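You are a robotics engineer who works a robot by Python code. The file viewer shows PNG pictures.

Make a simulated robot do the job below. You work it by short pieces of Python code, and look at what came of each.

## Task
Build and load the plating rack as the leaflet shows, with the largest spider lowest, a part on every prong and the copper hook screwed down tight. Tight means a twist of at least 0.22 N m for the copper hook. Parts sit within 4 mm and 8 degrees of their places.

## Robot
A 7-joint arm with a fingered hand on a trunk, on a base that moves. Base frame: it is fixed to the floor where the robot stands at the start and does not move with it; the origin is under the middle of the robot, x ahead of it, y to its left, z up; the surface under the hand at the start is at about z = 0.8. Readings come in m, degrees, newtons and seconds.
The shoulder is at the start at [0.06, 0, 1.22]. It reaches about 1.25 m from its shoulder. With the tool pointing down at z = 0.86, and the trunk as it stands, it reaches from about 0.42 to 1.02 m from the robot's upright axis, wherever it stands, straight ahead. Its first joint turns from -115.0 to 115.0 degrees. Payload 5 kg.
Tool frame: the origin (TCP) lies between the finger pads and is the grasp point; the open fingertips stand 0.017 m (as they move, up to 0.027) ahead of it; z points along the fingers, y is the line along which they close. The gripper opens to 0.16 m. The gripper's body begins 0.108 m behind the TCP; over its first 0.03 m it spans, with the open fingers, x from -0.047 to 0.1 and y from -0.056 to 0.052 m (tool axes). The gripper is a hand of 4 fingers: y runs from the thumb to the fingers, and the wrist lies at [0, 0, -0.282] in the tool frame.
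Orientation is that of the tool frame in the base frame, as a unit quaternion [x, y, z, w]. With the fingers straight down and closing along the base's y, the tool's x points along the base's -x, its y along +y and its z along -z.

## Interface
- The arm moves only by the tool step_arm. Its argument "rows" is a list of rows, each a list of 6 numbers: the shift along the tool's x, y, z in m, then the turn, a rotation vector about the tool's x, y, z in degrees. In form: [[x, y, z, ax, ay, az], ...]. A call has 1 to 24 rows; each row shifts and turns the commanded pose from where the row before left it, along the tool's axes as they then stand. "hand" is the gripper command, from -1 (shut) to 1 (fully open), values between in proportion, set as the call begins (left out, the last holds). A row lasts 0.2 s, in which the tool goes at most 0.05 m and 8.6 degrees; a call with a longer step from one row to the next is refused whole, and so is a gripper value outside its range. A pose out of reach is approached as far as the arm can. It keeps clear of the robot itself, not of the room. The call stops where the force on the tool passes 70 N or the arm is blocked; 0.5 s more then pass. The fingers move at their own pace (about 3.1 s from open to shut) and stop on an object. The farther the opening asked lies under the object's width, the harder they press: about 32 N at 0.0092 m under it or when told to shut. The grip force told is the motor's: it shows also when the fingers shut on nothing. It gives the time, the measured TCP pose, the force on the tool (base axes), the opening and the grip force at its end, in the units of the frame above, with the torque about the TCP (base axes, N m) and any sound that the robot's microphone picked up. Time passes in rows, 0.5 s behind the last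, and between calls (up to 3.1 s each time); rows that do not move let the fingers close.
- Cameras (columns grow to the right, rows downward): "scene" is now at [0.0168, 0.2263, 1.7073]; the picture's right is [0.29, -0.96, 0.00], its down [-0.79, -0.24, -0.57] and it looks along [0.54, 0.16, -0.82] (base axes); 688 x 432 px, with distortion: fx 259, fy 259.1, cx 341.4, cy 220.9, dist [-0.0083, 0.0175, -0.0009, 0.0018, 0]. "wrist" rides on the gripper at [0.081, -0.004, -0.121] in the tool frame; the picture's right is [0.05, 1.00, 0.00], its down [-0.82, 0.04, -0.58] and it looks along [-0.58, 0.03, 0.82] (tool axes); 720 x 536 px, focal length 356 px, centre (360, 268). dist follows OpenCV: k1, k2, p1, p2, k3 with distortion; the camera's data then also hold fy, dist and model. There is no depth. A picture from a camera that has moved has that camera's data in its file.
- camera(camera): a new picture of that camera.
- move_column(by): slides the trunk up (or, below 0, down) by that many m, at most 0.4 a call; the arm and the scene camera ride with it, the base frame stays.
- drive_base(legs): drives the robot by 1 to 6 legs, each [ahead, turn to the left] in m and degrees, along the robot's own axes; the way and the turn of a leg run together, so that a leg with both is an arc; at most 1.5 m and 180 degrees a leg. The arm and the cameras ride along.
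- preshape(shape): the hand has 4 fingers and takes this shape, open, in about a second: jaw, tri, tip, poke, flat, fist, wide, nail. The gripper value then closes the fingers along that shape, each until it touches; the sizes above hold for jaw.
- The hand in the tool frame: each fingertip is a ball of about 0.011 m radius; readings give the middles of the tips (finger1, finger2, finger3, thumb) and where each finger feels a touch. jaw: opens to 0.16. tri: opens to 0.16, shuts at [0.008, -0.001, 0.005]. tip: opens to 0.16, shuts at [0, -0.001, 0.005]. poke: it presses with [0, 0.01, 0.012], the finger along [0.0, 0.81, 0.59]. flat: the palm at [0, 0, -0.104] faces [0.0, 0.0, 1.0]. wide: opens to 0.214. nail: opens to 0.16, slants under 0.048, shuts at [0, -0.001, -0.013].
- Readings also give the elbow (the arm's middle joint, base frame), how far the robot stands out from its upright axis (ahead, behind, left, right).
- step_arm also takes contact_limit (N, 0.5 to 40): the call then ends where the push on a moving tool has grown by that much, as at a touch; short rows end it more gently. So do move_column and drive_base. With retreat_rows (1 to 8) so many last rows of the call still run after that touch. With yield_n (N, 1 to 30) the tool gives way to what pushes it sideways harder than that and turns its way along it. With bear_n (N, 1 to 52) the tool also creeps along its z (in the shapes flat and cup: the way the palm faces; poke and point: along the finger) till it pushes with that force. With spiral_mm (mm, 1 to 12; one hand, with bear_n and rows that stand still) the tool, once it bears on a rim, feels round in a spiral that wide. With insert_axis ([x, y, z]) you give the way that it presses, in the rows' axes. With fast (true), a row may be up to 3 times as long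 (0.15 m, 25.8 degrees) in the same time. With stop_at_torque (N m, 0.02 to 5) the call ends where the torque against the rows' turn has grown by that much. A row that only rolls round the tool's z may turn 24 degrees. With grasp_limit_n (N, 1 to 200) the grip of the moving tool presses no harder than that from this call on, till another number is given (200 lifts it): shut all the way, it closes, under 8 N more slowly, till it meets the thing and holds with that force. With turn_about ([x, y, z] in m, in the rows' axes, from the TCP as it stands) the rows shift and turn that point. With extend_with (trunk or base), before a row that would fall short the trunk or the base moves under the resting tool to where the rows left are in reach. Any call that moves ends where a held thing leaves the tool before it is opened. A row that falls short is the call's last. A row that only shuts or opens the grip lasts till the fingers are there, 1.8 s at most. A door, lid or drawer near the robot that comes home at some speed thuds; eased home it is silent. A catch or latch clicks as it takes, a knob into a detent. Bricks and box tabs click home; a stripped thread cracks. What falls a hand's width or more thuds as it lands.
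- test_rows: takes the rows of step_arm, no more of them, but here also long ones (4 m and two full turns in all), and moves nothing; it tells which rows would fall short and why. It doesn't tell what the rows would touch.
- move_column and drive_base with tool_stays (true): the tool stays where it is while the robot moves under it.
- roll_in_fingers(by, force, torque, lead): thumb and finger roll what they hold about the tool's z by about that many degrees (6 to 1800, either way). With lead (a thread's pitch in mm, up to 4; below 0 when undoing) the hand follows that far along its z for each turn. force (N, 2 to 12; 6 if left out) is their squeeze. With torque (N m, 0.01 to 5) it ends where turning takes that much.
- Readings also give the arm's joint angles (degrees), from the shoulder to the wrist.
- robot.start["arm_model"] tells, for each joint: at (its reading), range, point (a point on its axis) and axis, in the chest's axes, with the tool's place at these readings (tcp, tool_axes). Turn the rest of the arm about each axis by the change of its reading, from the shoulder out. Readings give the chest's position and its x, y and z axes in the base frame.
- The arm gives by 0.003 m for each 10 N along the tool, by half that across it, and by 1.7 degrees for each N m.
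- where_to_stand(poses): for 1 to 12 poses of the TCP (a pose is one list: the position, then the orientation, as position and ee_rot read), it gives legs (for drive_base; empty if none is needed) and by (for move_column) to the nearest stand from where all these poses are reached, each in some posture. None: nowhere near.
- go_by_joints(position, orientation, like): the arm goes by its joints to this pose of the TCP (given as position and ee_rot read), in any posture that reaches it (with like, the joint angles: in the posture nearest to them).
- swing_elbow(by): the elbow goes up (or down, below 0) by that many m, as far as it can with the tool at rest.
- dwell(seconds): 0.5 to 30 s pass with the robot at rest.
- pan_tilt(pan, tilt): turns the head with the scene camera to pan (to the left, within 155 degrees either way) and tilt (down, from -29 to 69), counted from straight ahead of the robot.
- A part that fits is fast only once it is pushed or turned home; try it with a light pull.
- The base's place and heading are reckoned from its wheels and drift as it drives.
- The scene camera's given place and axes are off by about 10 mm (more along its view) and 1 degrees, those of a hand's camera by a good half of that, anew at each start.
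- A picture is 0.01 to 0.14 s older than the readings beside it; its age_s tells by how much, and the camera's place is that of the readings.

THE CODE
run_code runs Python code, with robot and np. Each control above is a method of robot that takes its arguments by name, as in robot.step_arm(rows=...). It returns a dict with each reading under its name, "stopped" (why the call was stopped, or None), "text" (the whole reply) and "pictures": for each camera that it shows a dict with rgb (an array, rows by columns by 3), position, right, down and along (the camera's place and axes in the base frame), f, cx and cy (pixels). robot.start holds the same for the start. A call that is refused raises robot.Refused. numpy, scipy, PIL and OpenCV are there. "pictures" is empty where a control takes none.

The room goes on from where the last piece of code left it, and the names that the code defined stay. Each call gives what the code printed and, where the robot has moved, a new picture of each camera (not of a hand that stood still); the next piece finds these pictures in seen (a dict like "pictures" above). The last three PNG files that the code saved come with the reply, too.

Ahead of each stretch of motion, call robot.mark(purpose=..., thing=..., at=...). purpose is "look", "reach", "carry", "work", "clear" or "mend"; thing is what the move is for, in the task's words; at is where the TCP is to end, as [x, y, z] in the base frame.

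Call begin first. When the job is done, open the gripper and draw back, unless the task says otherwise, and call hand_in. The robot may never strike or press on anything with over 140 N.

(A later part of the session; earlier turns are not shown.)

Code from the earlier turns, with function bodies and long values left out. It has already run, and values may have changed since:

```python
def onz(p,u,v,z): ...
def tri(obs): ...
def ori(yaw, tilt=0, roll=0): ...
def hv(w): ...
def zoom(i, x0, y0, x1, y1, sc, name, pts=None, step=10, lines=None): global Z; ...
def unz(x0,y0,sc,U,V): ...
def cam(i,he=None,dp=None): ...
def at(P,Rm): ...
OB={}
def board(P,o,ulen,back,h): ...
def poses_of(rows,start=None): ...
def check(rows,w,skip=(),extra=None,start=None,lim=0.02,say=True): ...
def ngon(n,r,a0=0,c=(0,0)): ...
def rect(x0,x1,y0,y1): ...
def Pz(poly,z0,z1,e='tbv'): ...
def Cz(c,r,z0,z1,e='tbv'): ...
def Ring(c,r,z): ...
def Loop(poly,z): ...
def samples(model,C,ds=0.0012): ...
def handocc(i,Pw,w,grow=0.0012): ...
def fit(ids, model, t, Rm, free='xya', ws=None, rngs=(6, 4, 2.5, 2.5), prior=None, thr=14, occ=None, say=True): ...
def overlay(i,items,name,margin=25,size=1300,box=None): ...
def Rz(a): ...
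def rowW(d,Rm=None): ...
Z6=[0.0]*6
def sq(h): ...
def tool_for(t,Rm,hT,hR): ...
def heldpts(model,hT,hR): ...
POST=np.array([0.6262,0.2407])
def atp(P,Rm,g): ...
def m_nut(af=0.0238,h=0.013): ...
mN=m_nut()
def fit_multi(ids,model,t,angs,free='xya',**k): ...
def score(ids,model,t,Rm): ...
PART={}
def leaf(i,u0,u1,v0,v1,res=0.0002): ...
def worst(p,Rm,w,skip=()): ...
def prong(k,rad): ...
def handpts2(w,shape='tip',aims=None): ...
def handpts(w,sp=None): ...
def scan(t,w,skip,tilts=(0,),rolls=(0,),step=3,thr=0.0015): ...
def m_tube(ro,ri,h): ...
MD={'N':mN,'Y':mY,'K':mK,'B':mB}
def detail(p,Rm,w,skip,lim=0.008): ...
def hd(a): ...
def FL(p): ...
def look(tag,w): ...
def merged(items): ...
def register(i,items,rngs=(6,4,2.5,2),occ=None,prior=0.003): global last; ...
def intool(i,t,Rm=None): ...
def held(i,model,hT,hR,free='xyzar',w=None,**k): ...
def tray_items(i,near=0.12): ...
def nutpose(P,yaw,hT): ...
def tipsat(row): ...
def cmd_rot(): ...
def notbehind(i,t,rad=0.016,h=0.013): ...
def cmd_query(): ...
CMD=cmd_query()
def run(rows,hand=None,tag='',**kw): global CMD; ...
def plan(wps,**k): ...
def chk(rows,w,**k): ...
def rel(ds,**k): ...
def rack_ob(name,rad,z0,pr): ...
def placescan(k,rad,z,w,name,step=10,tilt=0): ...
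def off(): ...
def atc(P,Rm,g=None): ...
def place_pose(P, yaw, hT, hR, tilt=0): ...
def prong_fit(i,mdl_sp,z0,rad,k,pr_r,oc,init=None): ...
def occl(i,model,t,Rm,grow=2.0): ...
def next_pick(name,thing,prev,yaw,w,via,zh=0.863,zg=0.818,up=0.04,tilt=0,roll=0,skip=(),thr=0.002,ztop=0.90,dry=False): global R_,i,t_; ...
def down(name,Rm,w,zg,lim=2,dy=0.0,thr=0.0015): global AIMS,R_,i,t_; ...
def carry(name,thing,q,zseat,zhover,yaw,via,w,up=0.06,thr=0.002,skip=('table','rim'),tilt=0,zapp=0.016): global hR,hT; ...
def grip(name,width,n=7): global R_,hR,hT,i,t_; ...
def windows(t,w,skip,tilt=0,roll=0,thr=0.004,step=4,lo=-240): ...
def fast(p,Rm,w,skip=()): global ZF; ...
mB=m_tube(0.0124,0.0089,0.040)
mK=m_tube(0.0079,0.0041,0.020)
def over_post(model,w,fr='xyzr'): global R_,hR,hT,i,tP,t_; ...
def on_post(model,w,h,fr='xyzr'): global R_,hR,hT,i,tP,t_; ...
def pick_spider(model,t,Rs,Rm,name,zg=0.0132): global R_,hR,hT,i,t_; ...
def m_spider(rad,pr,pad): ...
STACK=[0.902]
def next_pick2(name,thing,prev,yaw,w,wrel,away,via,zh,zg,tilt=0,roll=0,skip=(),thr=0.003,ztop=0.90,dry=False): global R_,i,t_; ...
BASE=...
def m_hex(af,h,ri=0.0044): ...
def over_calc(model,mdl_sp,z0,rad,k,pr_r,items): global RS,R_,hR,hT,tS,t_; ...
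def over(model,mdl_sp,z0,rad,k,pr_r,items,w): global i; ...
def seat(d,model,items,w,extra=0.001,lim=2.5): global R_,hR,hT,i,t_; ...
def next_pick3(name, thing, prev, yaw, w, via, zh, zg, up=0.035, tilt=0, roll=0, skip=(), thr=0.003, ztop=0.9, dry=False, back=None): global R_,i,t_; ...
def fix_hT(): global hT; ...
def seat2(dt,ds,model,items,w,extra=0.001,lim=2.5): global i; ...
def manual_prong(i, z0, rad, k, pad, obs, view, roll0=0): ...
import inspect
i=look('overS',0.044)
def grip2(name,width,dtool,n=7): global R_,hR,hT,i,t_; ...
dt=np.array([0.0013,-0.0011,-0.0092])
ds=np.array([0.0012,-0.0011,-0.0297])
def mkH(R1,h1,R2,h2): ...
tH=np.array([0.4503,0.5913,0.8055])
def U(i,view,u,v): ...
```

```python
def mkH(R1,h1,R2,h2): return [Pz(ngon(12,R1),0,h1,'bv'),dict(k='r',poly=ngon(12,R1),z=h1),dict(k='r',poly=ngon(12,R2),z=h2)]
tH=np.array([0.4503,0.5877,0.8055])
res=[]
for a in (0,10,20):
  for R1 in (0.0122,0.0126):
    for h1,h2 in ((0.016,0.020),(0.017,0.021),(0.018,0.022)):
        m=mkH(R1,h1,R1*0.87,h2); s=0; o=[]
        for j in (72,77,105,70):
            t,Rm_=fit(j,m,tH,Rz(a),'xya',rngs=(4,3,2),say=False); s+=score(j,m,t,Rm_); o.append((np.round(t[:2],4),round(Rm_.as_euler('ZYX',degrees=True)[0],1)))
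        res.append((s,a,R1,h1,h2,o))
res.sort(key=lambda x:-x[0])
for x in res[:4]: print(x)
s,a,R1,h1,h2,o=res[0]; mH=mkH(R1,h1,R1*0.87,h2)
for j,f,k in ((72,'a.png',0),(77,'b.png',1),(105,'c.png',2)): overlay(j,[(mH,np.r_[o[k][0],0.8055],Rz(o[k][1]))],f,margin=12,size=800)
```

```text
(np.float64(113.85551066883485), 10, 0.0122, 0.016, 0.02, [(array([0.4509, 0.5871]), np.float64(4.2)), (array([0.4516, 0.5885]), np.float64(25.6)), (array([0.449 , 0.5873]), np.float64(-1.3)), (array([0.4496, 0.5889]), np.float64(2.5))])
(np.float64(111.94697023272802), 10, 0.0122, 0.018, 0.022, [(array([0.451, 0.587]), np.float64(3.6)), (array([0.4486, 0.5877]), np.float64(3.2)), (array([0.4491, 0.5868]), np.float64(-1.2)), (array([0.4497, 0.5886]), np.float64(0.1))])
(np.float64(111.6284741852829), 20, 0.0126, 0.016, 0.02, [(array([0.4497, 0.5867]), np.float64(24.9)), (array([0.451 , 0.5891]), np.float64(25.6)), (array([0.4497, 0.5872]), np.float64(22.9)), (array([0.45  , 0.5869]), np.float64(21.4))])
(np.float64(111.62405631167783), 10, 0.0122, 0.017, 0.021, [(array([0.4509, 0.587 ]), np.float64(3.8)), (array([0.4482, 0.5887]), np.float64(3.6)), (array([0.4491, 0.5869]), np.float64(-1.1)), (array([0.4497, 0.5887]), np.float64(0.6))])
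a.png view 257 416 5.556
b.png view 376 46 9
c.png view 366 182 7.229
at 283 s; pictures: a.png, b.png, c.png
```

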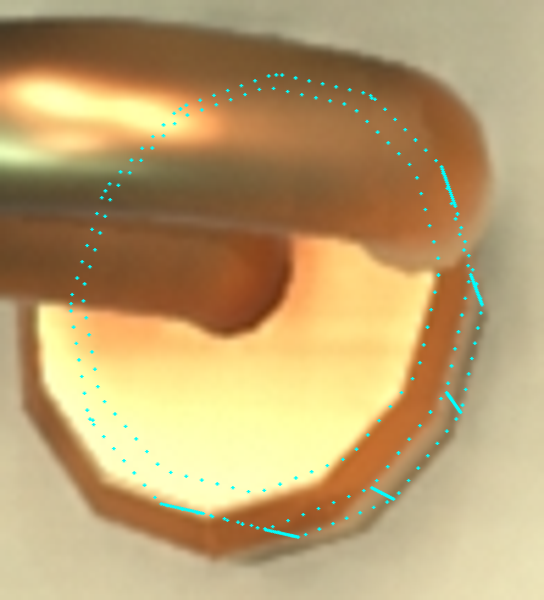

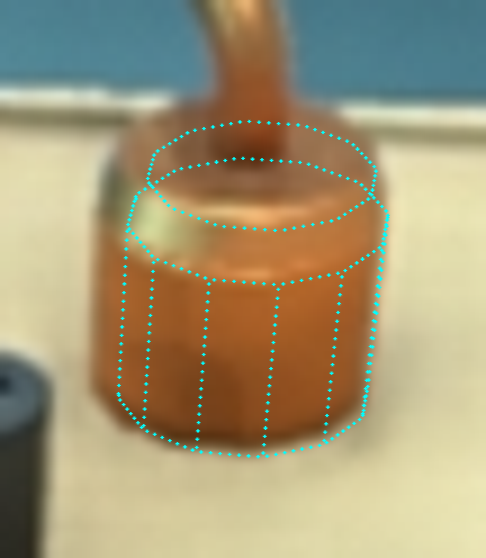

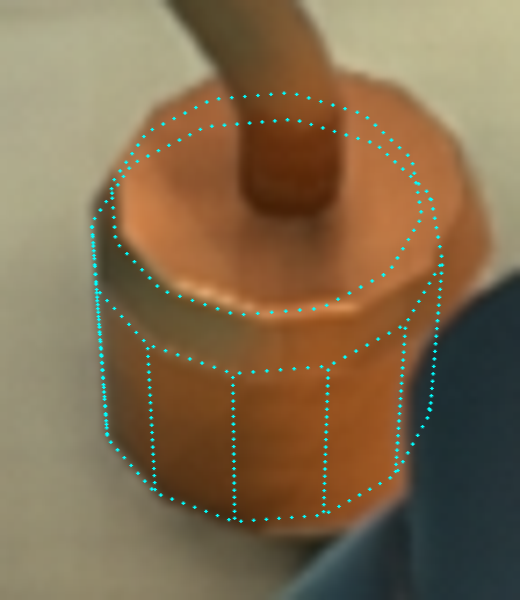

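```python
res=[]
for a in (25,27):
  for R1 in (0.0135,0.0138,0.0141):
    for h1,h2 in ((0.016,0.021),(0.017,0.022),(0.0176,0.022),(0.0185,0.023)):
      for ra in (0.85,0.89):
        m=mkH(R1,h1,R1*ra,h2); s=0; o=[]
        for j in (72,77,105):
            t,Rm_=fit(j,m,tH,Rz(a),'xya',rngs=(4,3,2),say=False); s+=score(j,m,t,Rm_); o.append((np.round(t[:2],4),round(Rm_.as_euler('ZYX',degrees=True)[0],1)))
        res.append((s,a,R1,h1,h2,ra,o))
res.sort(key=lambda x:-x[0])
for x in res[:6]: print(x)
s,a,R1,h1,h2,ra,o=res[0]; mH=mkH(R1,h1,R1*ra,h2)
for j,f,k in ((72,'a.png',0),(77,'b.png',1),(105,'c.png',2)): overlay(j,[(mH,np.r_[o[k][0],0.8055],Rz(o[k][1]))],f,margin=12,size=800)
```

```text
(np.float64(108.74176372547959), 27, 0.0141, 0.016, 0.021, 0.85, [(array([0.4497, 0.5882]), np.float64(29.9)), (array([0.4494, 0.5906]), np.float64(28.2)), (array([0.4506, 0.5882]), np.float64(28.0))])
(np.float64(108.21923153971184), 25, 0.0141, 0.016, 0.021, 0.85, [(array([0.4497, 0.5882]), np.float64(29.0)), (array([0.4494, 0.5905]), np.float64(28.1)), (array([0.4506, 0.5882]), np.float64(27.9))])
(np.float64(105.75296494025162), 27, 0.0141, 0.017, 0.022, 0.85, [(array([0.4498, 0.5882]), np.float64(29.7)), (array([0.4496, 0.5898]), np.float64(28.1)), (array([0.4509, 0.5871]), np.float64(28.6))])
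(np.float64(105.42705732384864), 27, 0.0141, 0.016, 0.021, 0.89, [(array([0.4497, 0.5884]), np.float64(30.3)), (array([0.4494, 0.5907]), np.float64(28.7)), (array([0.4507, 0.5881]), np.float64(28.4))])
(np.float64(105.35631681515866), 25, 0.0141, 0.0176, 0.022, 0.85, [(array([0.4499, 0.5882]), np.float64(29.0)), (array([0.4496, 0.5896]), np.float64(28.5)), (array([0.4509, 0.5871]), np.float64(28.4))])
(np.float64(105.18715604639138), 27, 0.0141, 0.0176, 0.022, 0.85, [(array([0.4499, 0.5882]), np.float64(29.6)), (array([0.4496, 0.5897]), np.float64(28.7)), (array([0.4509, 0.5872]), np.float64(28.5))])
a.png view 247 410 5.042
b.png view 372 43 9
c.png view 366 178 6.742
at 283 s; pictures: a.png, b.png, c.png
```

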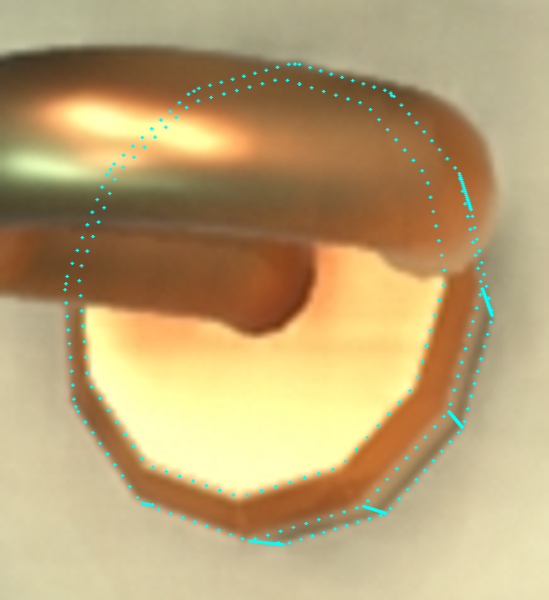

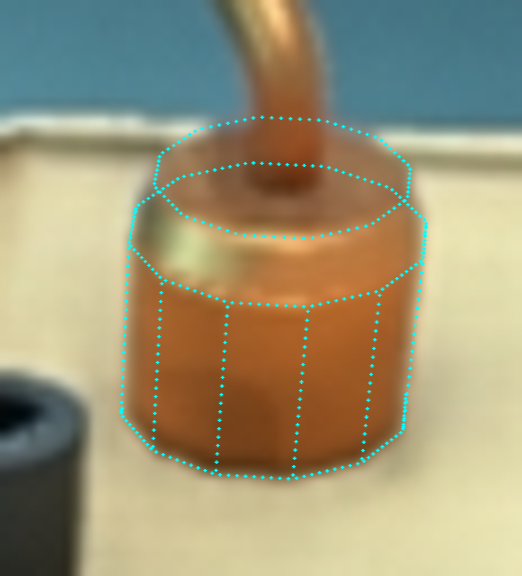

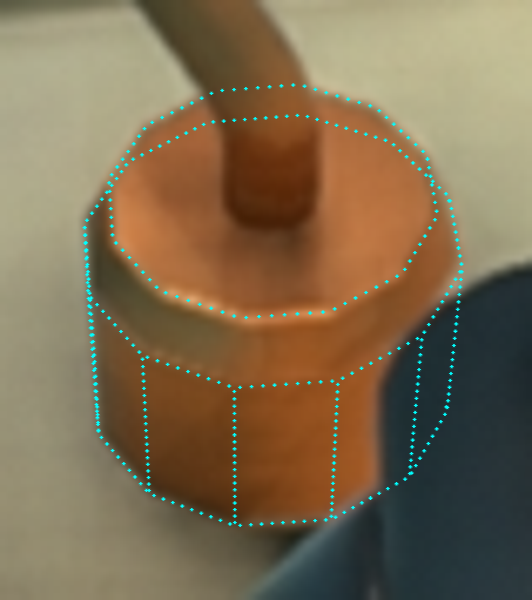

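```python
mH=mkH(0.014,0.016,0.012,0.0205); MD['H']=mH; tH=np.array([0.4503,0.588,0.8055]); RH=Rz(28.7)
OB['hook']=[(*tH[:2],0.014,0.8055,0.826),(*tH[:2],0.018,0.826,0.879)]
print('hook windows',windows([*tH[:2],0.819],0.036,('hook','table','B2'),thr=0.002))
for y in (14,44,74,104,134): print(y,[[(a,float(b),c_) for a,b,c_ in detail(*at([*tH[:2],0.819],ori(y)),w,('table','B2'),0.02)] for w in (0.036,0.025)])
p0,R0=CMD
via=[(np.array([0.585,0.275,1.055]),ori(104,0,2))]
next_pick3('B2','blue spacer','black bush',104,0.034,via,0.872,0.837,up=0.08,skip=('bk_right','spTright'),ztop=0.91)
```

```text
hook windows -192..-176 (best -188: 10 rim/f2); -160..-132 (best -148: 9 rim/th); -20..56 (best 36: 10 rim/f2)
14 [[('hook', 0.1, 'th'), ('rim', 8.4, 'f2')], [('hook', -5.0, 'th'), ('rim', 12.1, 'f2')]]
44 [[('hook', 0.1, 'th'), ('rim', 6.6, 'f2')], [('hook', -5.0, 'th'), ('rim', 9.1, 'f2')]]
74 [[('rim', -1.3, 'f2'), ('hook', 0.1, 'th')], [('hook', -5.0, 'th'), ('rim', 1.7, 'f2')]]
104 [[('rim', -2.7, 'f2'), ('hook', 0.1, 'th')], [('hook', -5.0, 'th'), ('rim', -0.5, 'f2')]]
134 [[('rim', -1.3, 'f2'), ('hook', 0.1, 'th')], [('hook', -5.0, 'th'), ('rim', 1.6, 'f2')]]
rows 15 end [0.4767 0.4207 0.877 ] [104.  -0.   0.] clear mm: [('spT', np.float64(13.2), 'th', 0), ('bk_far', np.float64(16.1), 'th', 0), ('post', np.float64(17.0), 'th', 5), ('B2', np.float64(18.5), 'f2', 14), ('bk_near', np.float64(18.7), 'f2', 0)]
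[]
t 285.0 p [0.636, 0.2044, 0.9664] ytr [ 1.039e+02 -4.000e-02  5.060e+00] F [-0.1, 0.0, 0.9] T [-0.01, -0.02, 0.0] w 0.0332 gf 0.0 stop None
    mean force: [-0.01, 0.03, 0.38]
    fingertips: [[0.0299, 0.1245, -0.014], [0.0002, 0.0271, 0.0071], [-0.0299, 0.1184, -0.0101], [0.0002, -0.0289, 0.004]]
    joint angles: [14.1, 45.9, 45.0, 107.8, -40.6, 49.8, -141.3]
    joints allow a turn about the tool's z of: [360.0, -50.0]
   cmd [0.6356 0.2045 0.9665] [104.  -0.   5.]
pic 109 released [0.6352 0.2053 0.9672] [103.86   0.11   5.06]
t 288.5 p [0.4764, 0.4217, 0.8776] ytr [104.22  -0.3    0.2 ] F [0.2, 1.1, -0.3] T [-0.02, 0.01, -0.03] w 0.0333 gf 0.1 stop None
    fingertips: [[0.0298, 0.1249, -0.0151], [0.0002, 0.0271, 0.0071], [-0.0311, 0.1247, -0.0154], [0.0002, -0.0289, 0.004]]
    joint angles: [-16.9, 48.6, 35.9, 113.9, -50.7, 34.8, -106.5]
    joints allow a turn about the tool's z of: [360.0, -80.0]
   cmd [0.4767 0.4207 0.877 ] [104.  -0.   0.]
pic 110 overB2 [0.477  0.421  0.8783] [ 1.0421e+02 -1.7000e-01 -2.0000e-02]
register mm [-1.7  0.5  0.2]
fit [0.4777 0.4209 0.8055] ypr [0. 0. 0.] n 161 med 0.14
a.png view 318 274 6.653
cmd off [ 1.4 -0.8 -1.4]
at 289 s; pictures: scene, wrist, c.png, a.png
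```

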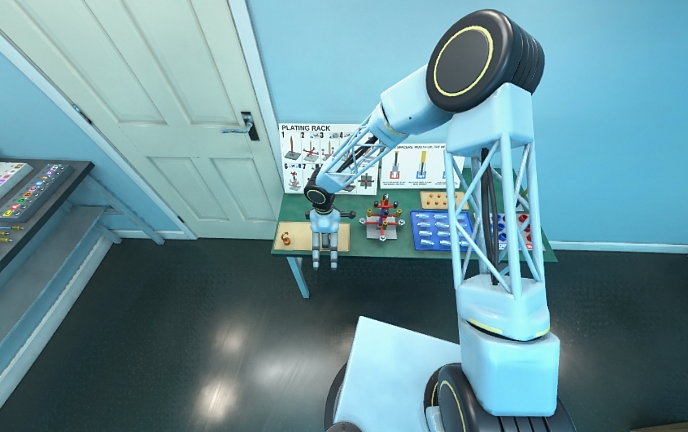

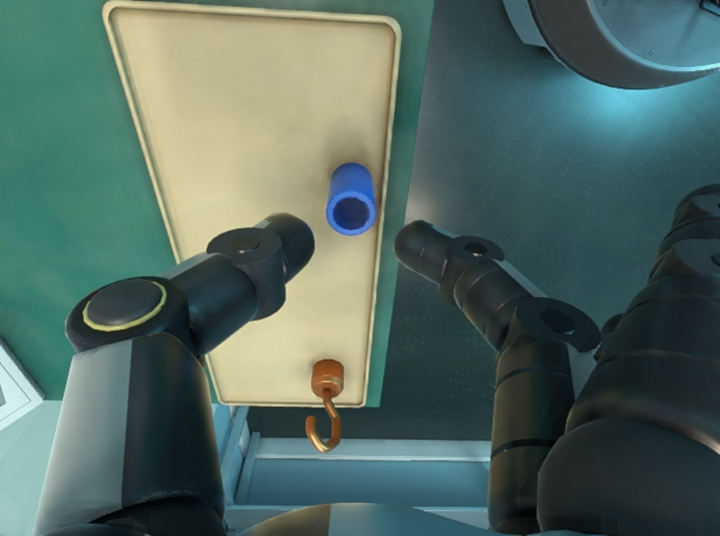

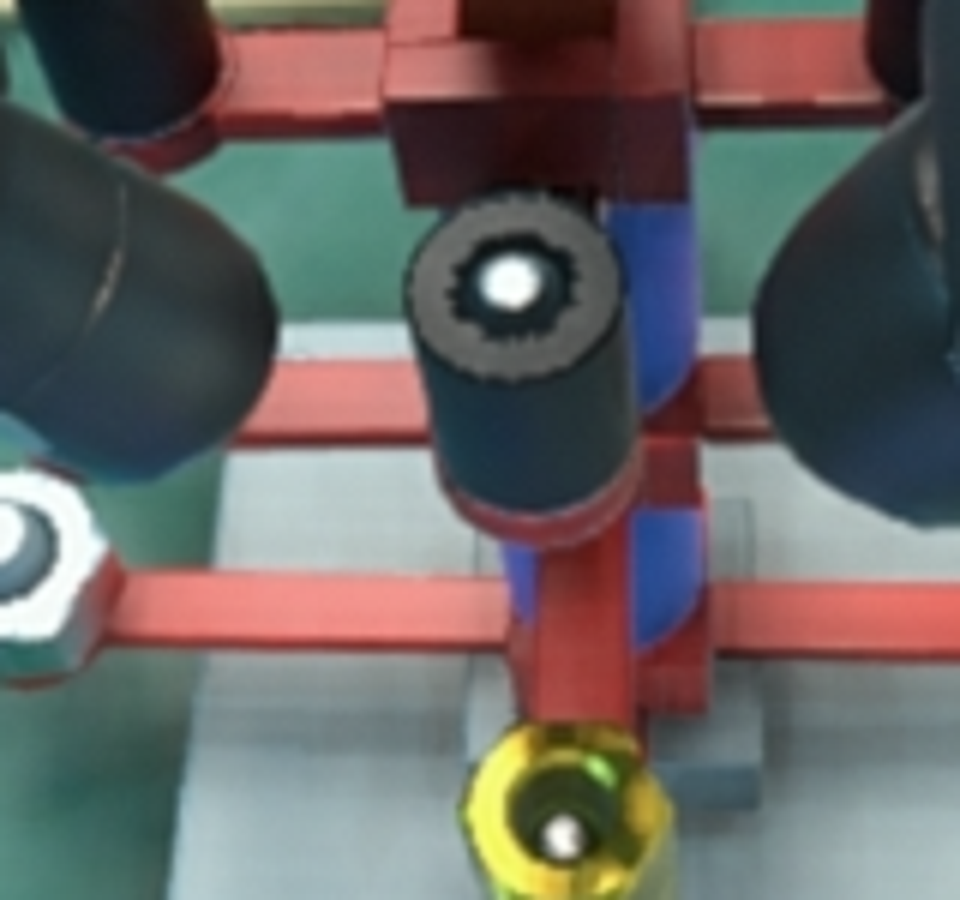

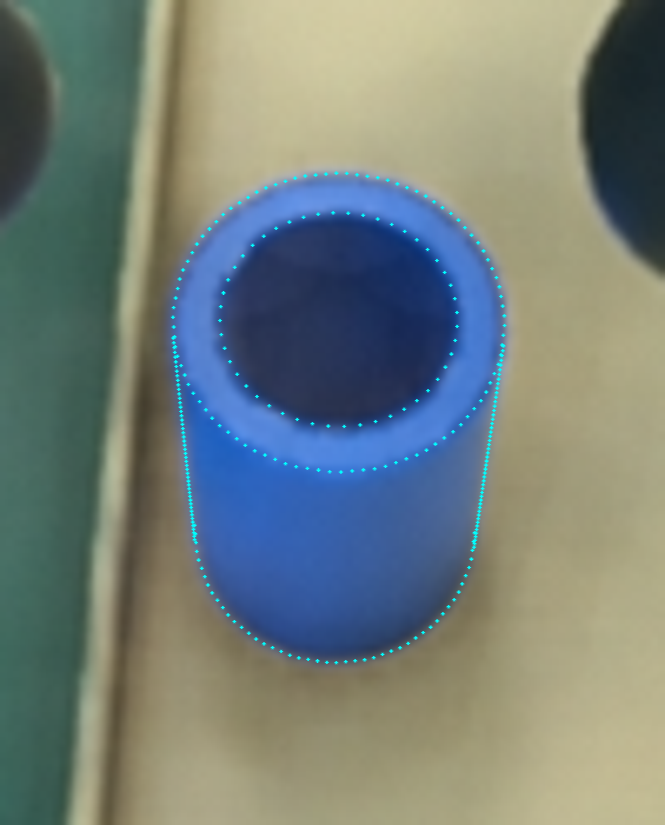

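```python
ok=down('B2',ori(104),0.034,0.837)
print(ok)
if ok: print(grip('B2',0.0248))
```

```text
rows 9 end [0.4782 0.4199 0.8406] [104.  -0.   0.] clear mm: [('rim', np.float64(14.9), 'f2', 8)]
t 290.7 p [0.4776, 0.4197, 0.8395] ytr [104.13  -0.21   0.27] F [1.0, 0.1, 0.5] T [-0.01, -0.02, -0.02] w 0.0333 gf 0.2 stop None
    fingertips: [[0.0298, 0.1249, -0.0151], [0.0002, 0.0271, 0.0071], [-0.0311, 0.1247, -0.0154], [0.0002, -0.0289, 0.004]]
    joint angles: [-19.1, 51.7, 32.6, 113.2, -53.7, 31.8, -104.2]
    joints allow a turn about the tool's z of: [360.0, -80.0]
   cmd [0.4782 0.4199 0.8406] [104.  -0.   0.]
pic 111 downB2 [0.4772 0.42   0.8399] [104.08  -0.19   0.19]
register mm [-1.  -0.   1.3]
fit [0.4777 0.4209 0.8055] ypr [0. 0. 0.] n 162 med 0.14
grip point in tool [-0.6 -1.6  4.1]
a.png view 278 192 4.621
True
t 292.2 p [0.4777, 0.4199, 0.8395] ytr [104.13  -0.23   0.11] F [0.8, -0.7, 0.7] T [-0.01, -0.02, 0.01] w 0.0198 gf 6.9 stop None
    mean force: [0.17, 0.09, 0.0]
    fingertips: [[0.0296, 0.1094, -0.0025], [0.0, 0.019, 0.0058], [-0.0304, 0.1057, 0.0003], [0.0008, -0.0218, 0.0045]]
    touch: [-, [0.0004, 0.0103, 0.0058], -, [0.0, -0.0126, 0.0036]]
    joint angles: [-19.1, 51.7, 32.6, 113.2, -53.7, 31.8, -104.2]
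    joints allow a turn about the tool's z of: [360.0, -80.0]
   cmd [0.4782 0.4199 0.8406] [104.  -0.   0.]
pic 112 gripB2 [0.4773 0.4202 0.8398] [104.09  -0.18   0.18]
fit [0.4769 0.4211 0.8055] ypr [0. 0. 0.] n 135 med 0.24
in tool [-0.8 -0.8 35.5]
c.png view 275 191 2.844
False
at 292 s; pictures: scene, wrist, a.png, c.png
```

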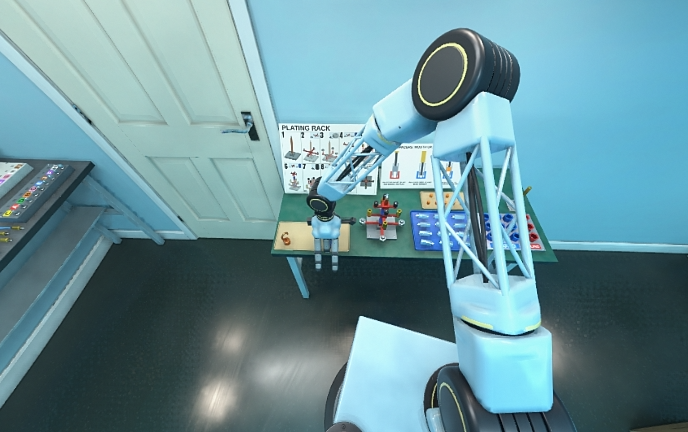

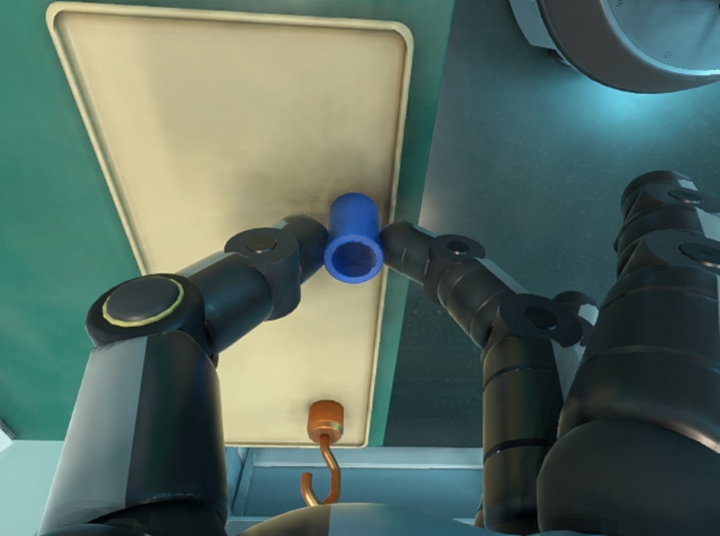

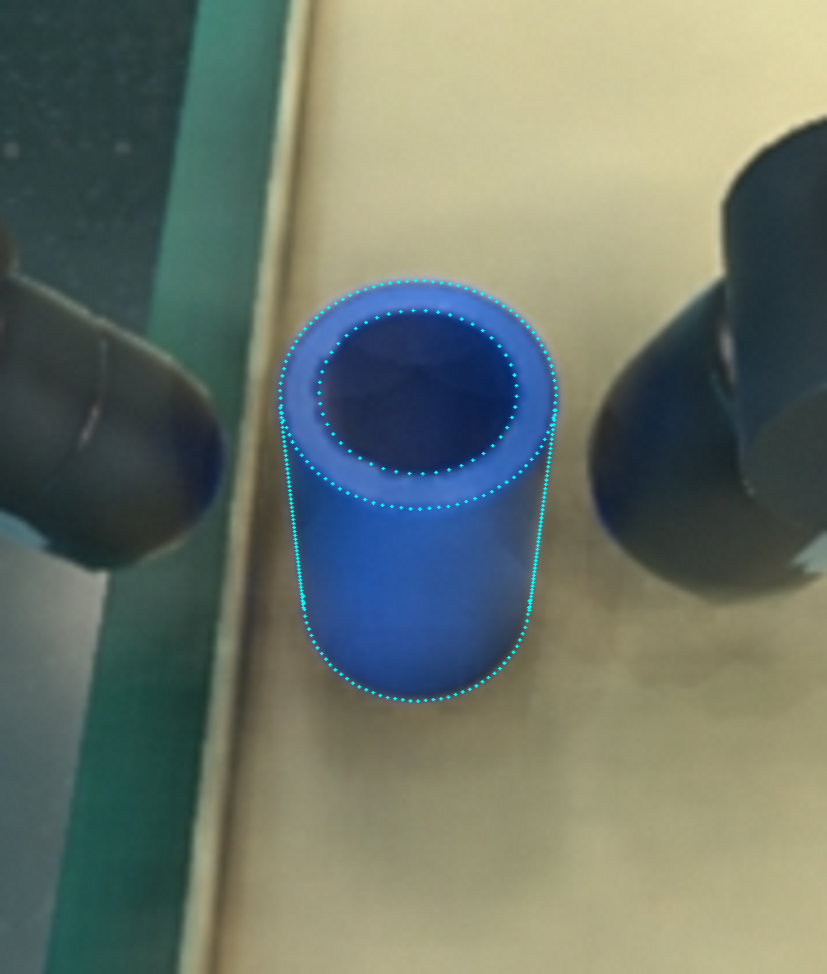

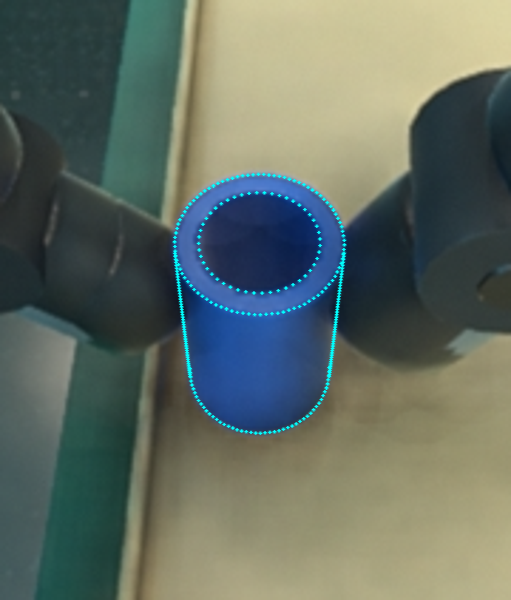

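```python
ok=carry('B2','blue spacer',POST,0.958,1.021,70,[((0.555,0.325,1.075),84)],0.0248,up=0.07,thr=0.005,zapp=0.016)
if ok: d=over_post(mB,0.0248,'xyr')
```

```text
rows 15 end [0.6251 0.2402 1.0565] [70. -0.  0.] clear mm: [('post', np.float64(10.6), 'held', 14)]
at seat [('post', np.float64(5.8), 'th'), ('bk_far', np.float64(8.5), 'th'), ('spTfar', np.float64(11.4), 'th')]
t 295.9 p [0.6261, 0.2406, 1.056] ytr [69.73 -0.    0.  ] F [-0.4, 0.7, -0.2] T [-0.01, 0.0, -0.03] w 0.0197 gf 6.8 stop None
    fingertips: [[0.0301, 0.0989, 0.003], [0.0, 0.019, 0.0058], [-0.0302, 0.1074, -0.0016], [0.0008, -0.0218, 0.0045]]
    touch: [-, [0.0003, 0.0109, 0.0052], -, [0.0005, -0.012, 0.0041]]
    joint angles: [9.6, 33.7, 42.2, 109.3, -29.8, 48.5, -111.6]
    joints allow a turn about the tool's z of: [360.0, -90.0]
   cmd [0.6251 0.2402 1.0565] [70. -0.  0.]
pic 113 overPost [0.6267 0.2392 1.0584] [ 6.977e+01 -9.000e-02 -6.000e-02]
in tool [-0.5 -0.7 35.5] change mm [0.3 0.2 0. ] deg [-0.2  0.3 -0. ]
register mm [-0.8  1.7 -1.7]
fit [0.6267 0.2411 1.0211] ypr [-34.2  -0.   -0.4] n 137 med 0.28
in tool [-0.5 -0.6 35.5] change mm [ 0.  0. -0.] deg [ 0. -0.  0.]
fit [0.6264 0.2406 0.    ] ypr [14.  0.  0.] n 46 med 0.16
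to post mm [-0.3 -0.5] bottom z 1.0211
a.png view 296 211 3.854
at 296 s; pictures: scene, wrist, a.png
```

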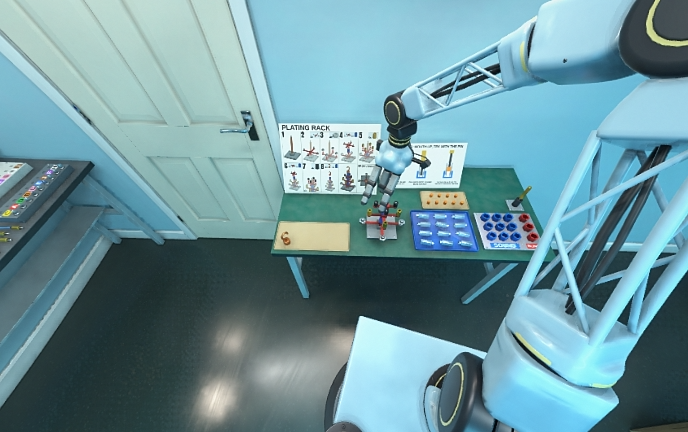

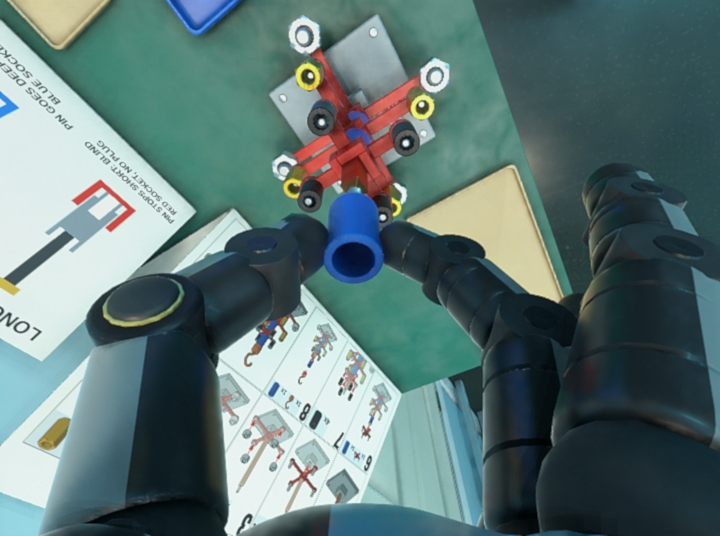

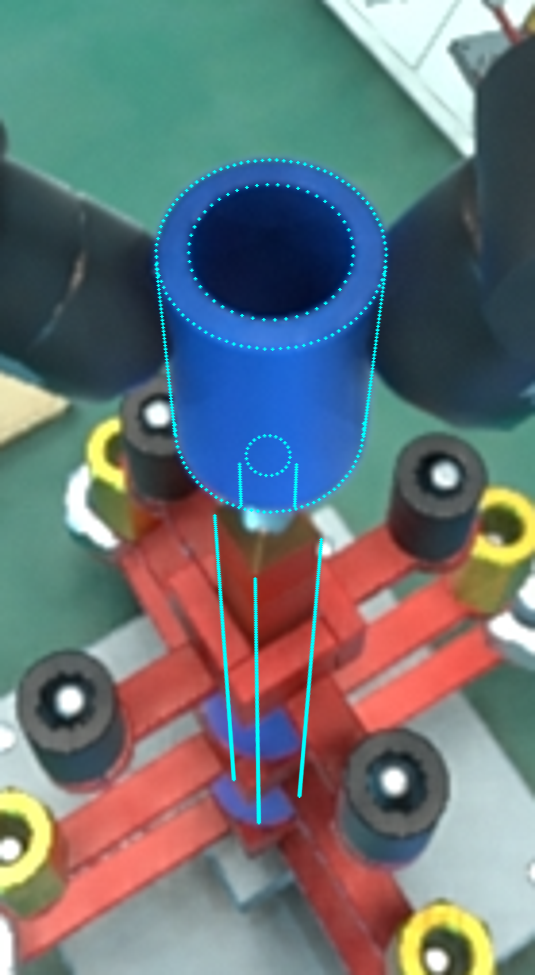

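```python
rows=rel([[d[0],d[1],-0.006],[d[0],d[1],-0.0645]],v0=0.005,acc=0.002,v=0.005,vend=0.002,blend=0.001)
print(chk(rows,0.0248,skip=('post',)))
r=run(rows,contact_limit=3.5,tag='slideB3')
on_post(mB,0.0248,0.04,'xyzr')
zoom(i,335,225,400,300,13,'b.png')
```

```text
rows 14 end [0.6248 0.2397 0.992 ] [70. -0.  0.] clear mm: [('bk_far', np.float64(7.4), 'th', 13), ('spTfar', np.float64(10.7), 'th', 13), ('bk_near', np.float64(11.6), 'f2', 13), ('bk_right', np.float64(14.1), 'th', 13), ('spTnear', np.float64(14.4), 'f2', 13), ('spT', np.float64(18.4), 'f2', 13), ('spTright', np.float64(18.5), 'th', 13), ('bk_left', np.float64(19.3), 'f2', 13)]
0.007394955073082496
t 298.9 p [0.6251, 0.2402, 0.9937] ytr [69.73 -0.    0.  ] F [-0.3, 0.7, 2.7] T [-0.02, 0.01, 0.03] w 0.0197 gf 7.3 stop None
    fingertips: [[0.0301, 0.0989, 0.003], [0.0, 0.019, 0.0058], [-0.0302, 0.1074, -0.0016], [0.0008, -0.0218, 0.0045]]
    touch: [-, [0.0, 0.0108, 0.0055], -, [0.0001, -0.012, 0.0038]]
    joint angles: [6.4, 38.3, 38.1, 110.8, -34.4, 42.7, -108.0]
    joints allow a turn about the tool's z of: [360.0, -90.0]
   cmd [0.6248 0.2397 0.992 ] [70. -0.  0.]
pic 114 onPost [0.625  0.2401 0.9937] [ 6.981e+01  4.000e-02 -1.000e-02]
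in tool [ 0.2 -1.  33.6] change mm [ 0.7 -0.4 -2. ] deg [ 0.4 -0.7 -0. ]
register mm [-0.1  0.6 -0.3]
fit [0.6258 0.2401 0.9599] ypr [-34.2  -0.1   0.5] n 112 med 0.28
in tool [ 0.3 -1.  33.5] change mm [ 0.   0.  -0.1] deg [ 0.  -0.1  0. ]
off post mm [-0.4 -0.6] bottom z 0.9599
a.png view 265 181 4.203
at 299 s; pictures: scene, wrist, a.png, b.png
```

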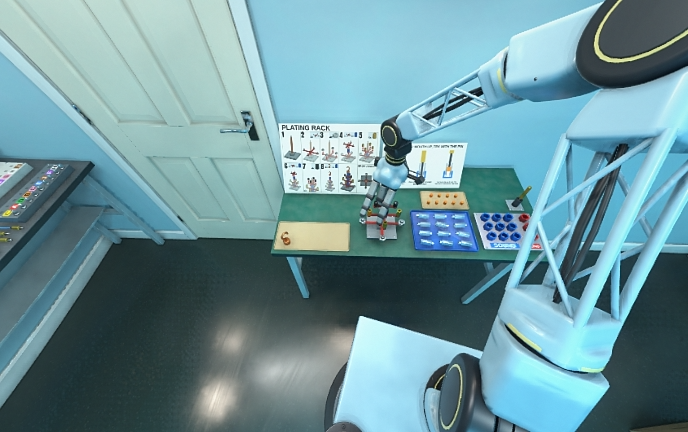

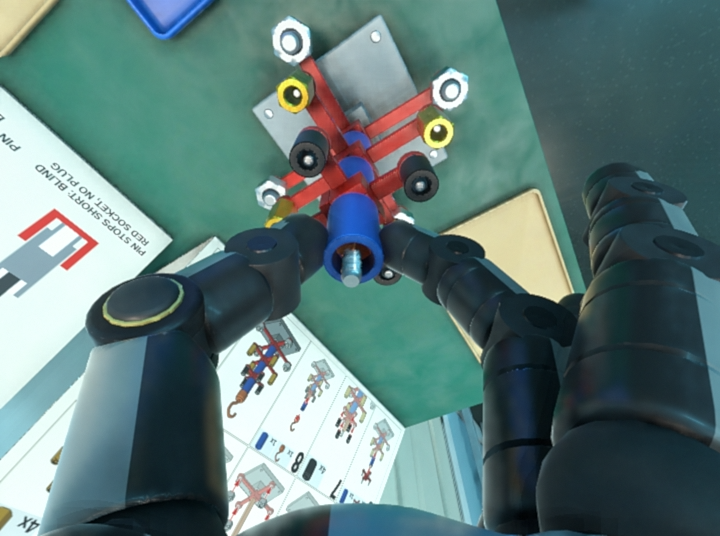

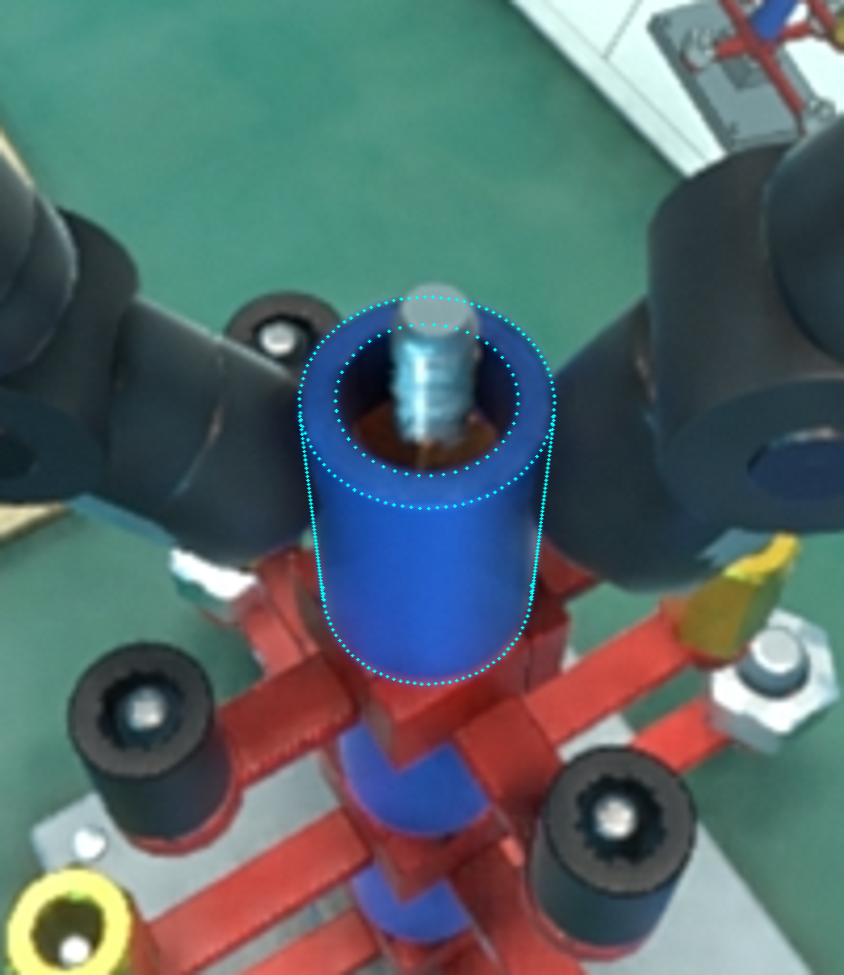

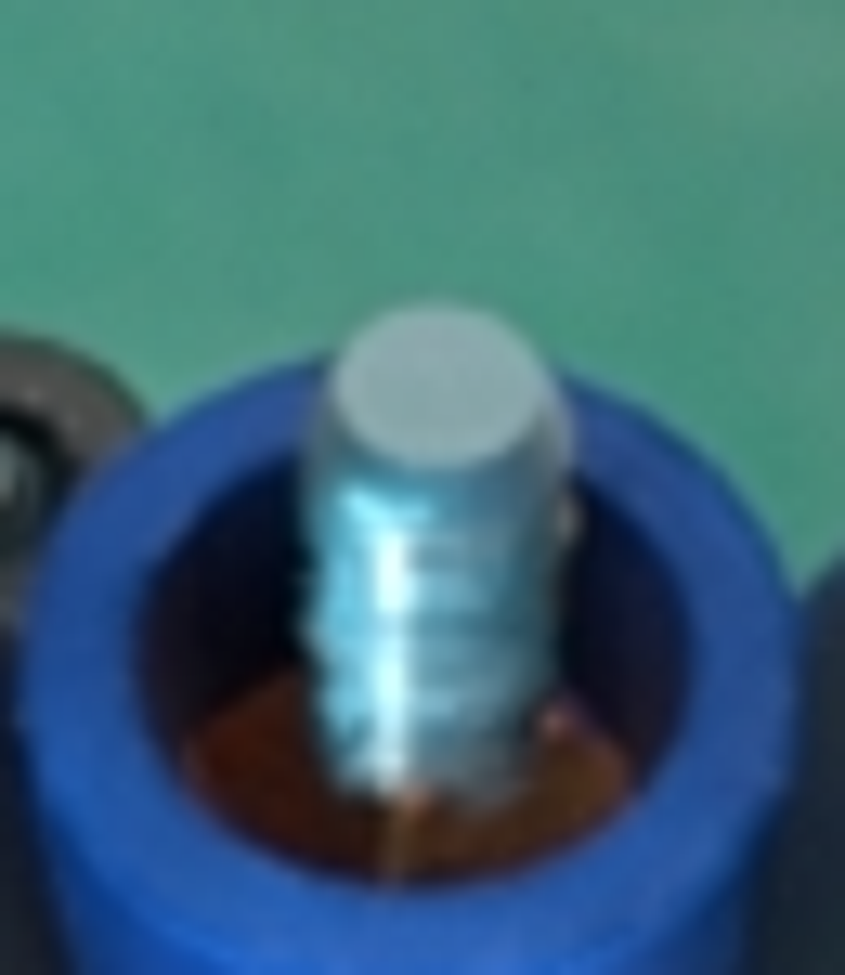

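```python
STACK[0]=0.998; OB['blue3']=[(*POST,0.0124,0.958,0.998)]
WIRE=np.array([(0,0.0205),(0,0.033),(-0.007,0.040),(-0.0135,0.048),(-0.0135,0.060),(-0.008,0.068),(0,0.070),(0.008,0.068),(0.0135,0.060),(0.0135,0.052)])
u=np.array([np.cos(np.radians(-33)),np.sin(np.radians(-33))])
OB['hook']=[(*tH[:2],0.014,0.8055,0.826)]+[(*(tH[:2]+u*s),0.0035,0.8055+z-0.005,0.8055+z+0.004) for s,z in WIRE]
PART['H']=(tH,RH)
p0,R0=CMD; Rm=ori(14)
wps=[(p0+[0,0,0.045],R0),(np.array([0.56,0.37,1.03]),ori(50)),at([*tH[:2],0.935],Rm),at([*tH[:2],0.858],Rm)]
rows=plan(wps,v0=0.006,acc=0.01,v=0.04,vend=0.005,blend=[0.015,0.06,0.028])
m=chk(rows,0.038,skip=('blue3',)); print(detail(*at([*tH[:2],0.819],Rm),0.038,('table',),0.02))
if m>0.004:
    robot.mark(purpose='clear',thing='blue spacer',at=FL(p0+[0,0,0.045]))
    r=run([Z6],hand=hv(0.038),tag='open'); j=look('released',0.038)
    robot.mark(purpose='reach',thing='copper hook',at=FL(at([*tH[:2],0.819],Rm)[0]))
    r=run(rows,tag='overH'); i=look('overH',0.038); register(i,[(mH,tH,RH)])
    t_,R_=fit(i,mH,tH,RH,'xya',rngs=(4,3,2)); overlay(i,[(mH,t_,R_)],'a.png',margin=40); print('cmd off',np.round(off()*1e3,1))
```

```text
rows 17 end [0.4501 0.589  0.863 ] [14. -0.  0.] clear mm: [('hook', np.float64(6.3), 'th', 15), ('post', np.float64(9.3), 'th', 0), ('bk_far', np.float64(9.7), 'th', 0), ('bk_near', np.float64(12.8), 'f2', 0), ('spTfar', np.float64(12.9), 'th', 0), ('spTnear', np.float64(15.3), 'f2', 0), ('bk_right', np.float64(18.1), 'th', 0)]
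[('hook', np.float64(3.7), 'th'), ('rim', np.float64(7.6), 'f2')]
t 300.6 p [0.6258, 0.2388, 0.9921] ytr [69.73 -0.09  0.07] F [0.1, -0.4, 0.2] T [0.01, 0.02, 0.02] w 0.037 gf 0.1 stop None
    mean force: [-0.16, 0.13, 1.11]
    fingertips: [[0.0297, 0.1241, -0.0139], [-0.0001, 0.0288, 0.0062], [-0.03, 0.1207, -0.0125], [0.0002, -0.0314, 0.0042]]
    joint angles: [6.4, 38.4, 38.1, 110.8, -34.4, 42.7, -108.0]
    joints allow a turn about the tool's z of: [360.0, -90.0]
   cmd [0.6248 0.2397 0.992 ] [70. -0.  0.]
pic 115 released [0.6246 0.2399 0.9921] [ 6.99e+01 -7.00e-02 -6.00e-02]
t 304.5 p [0.452, 0.5913, 0.8617] ytr [ 1.401e+01 -1.000e-02 -1.100e-01] F [0.8, 0.0, 0.0] T [0.07, -0.02, 0.02] w 0.037 gf 0.1 stop None
    fingertips: [[0.0288, 0.1251, -0.0155], [-0.0001, 0.0288, 0.0062], [-0.0295, 0.125, -0.0149], [0.0002, -0.0314, 0.0042]]
    joint angles: [-42.7, 52.7, 19.5, 95.1, -26.5, 37.0, -27.3]
    joints allow a turn about the tool's z of: [260.0, -170.0]
   cmd [0.4501 0.589  0.863 ] [14. -0.  0.]
pic 116 overH [0.4512 0.5903 0.8611] [13.92 -0.   -0.21]
register mm [ 0.4 -0.3  0.1]
fit [0.4503 0.588  0.8055] ypr [34.1  0.   0. ] n 128 med 0.3
a.png view 300 263 6.866
cmd off [-1.5 -1.   1.8]
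at 304 s; pictures: scene, wrist, a.png
```

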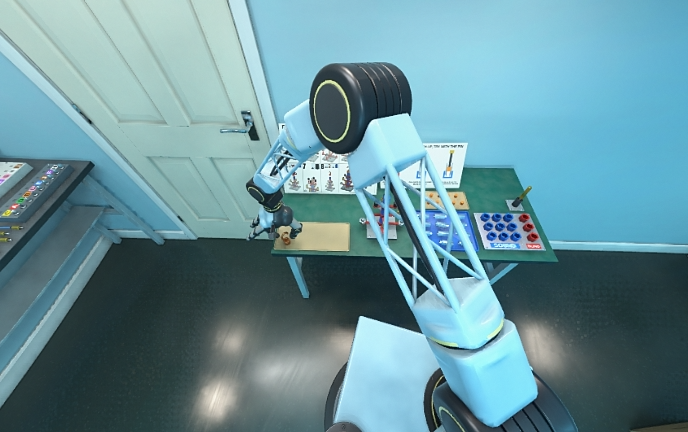

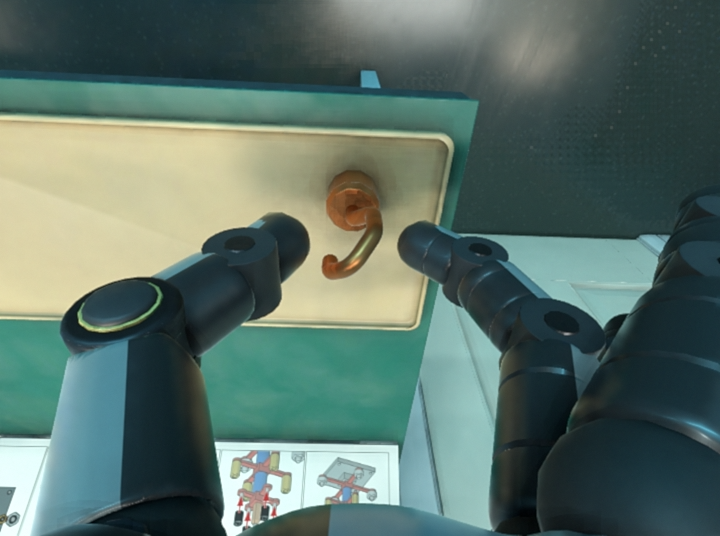

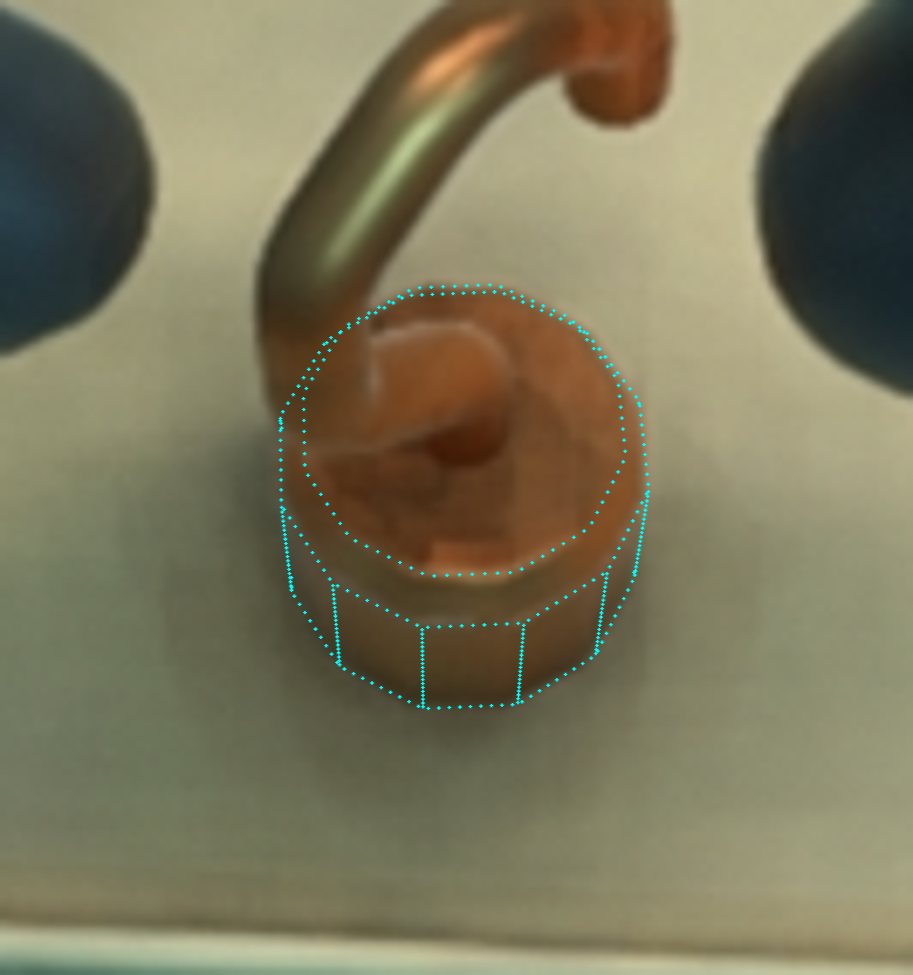

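```python
R_=RH
ok=down('H',ori(14),0.038,0.8182,thr=0.001)
print(ok)
overlay(i,[(mH,t_,R_)],'a.png',margin=60)
```

```text
rows 9 end [0.4485 0.5879 0.825 ] [14. -0.  0.] clear mm: [('hook', np.float64(4.4), 'th', 7), ('rim', np.float64(8.7), 'f2', 8)]
t 306.8 p [0.4485, 0.5881, 0.8251] ytr [ 1.401e+01 -1.000e-02 -1.100e-01] F [0.5, -0.4, -0.1] T [0.01, 0.01, -0.02] w 0.037 gf 0.0 stop None
    fingertips: [[0.0288, 0.1251, -0.0155], [-0.0001, 0.0288, 0.0062], [-0.0295, 0.125, -0.0149], [0.0002, -0.0314, 0.0042]]
    joint angles: [-43.7, 55.6, 18.1, 94.8, -27.5, 34.1, -26.3]
    joints allow a turn about the tool's z of: [260.0, -170.0]
   cmd [0.4485 0.5879 0.825 ] [14. -0.  0.]
pic 117 downH [0.4481 0.5882 0.8251] [13.82  0.09 -0.32]
register mm [ 0.2 -0.  -0.3]
fit [0.4503 0.588  0.8055] ypr [28.7  0.   0. ] n 120 med 0.19
grip point in tool [-1.9 -0.6  6.6]
a.png view 273 195 5.052
False
a.png view 273 195 5.052
at 307 s; pictures: scene, wrist, a.png
```

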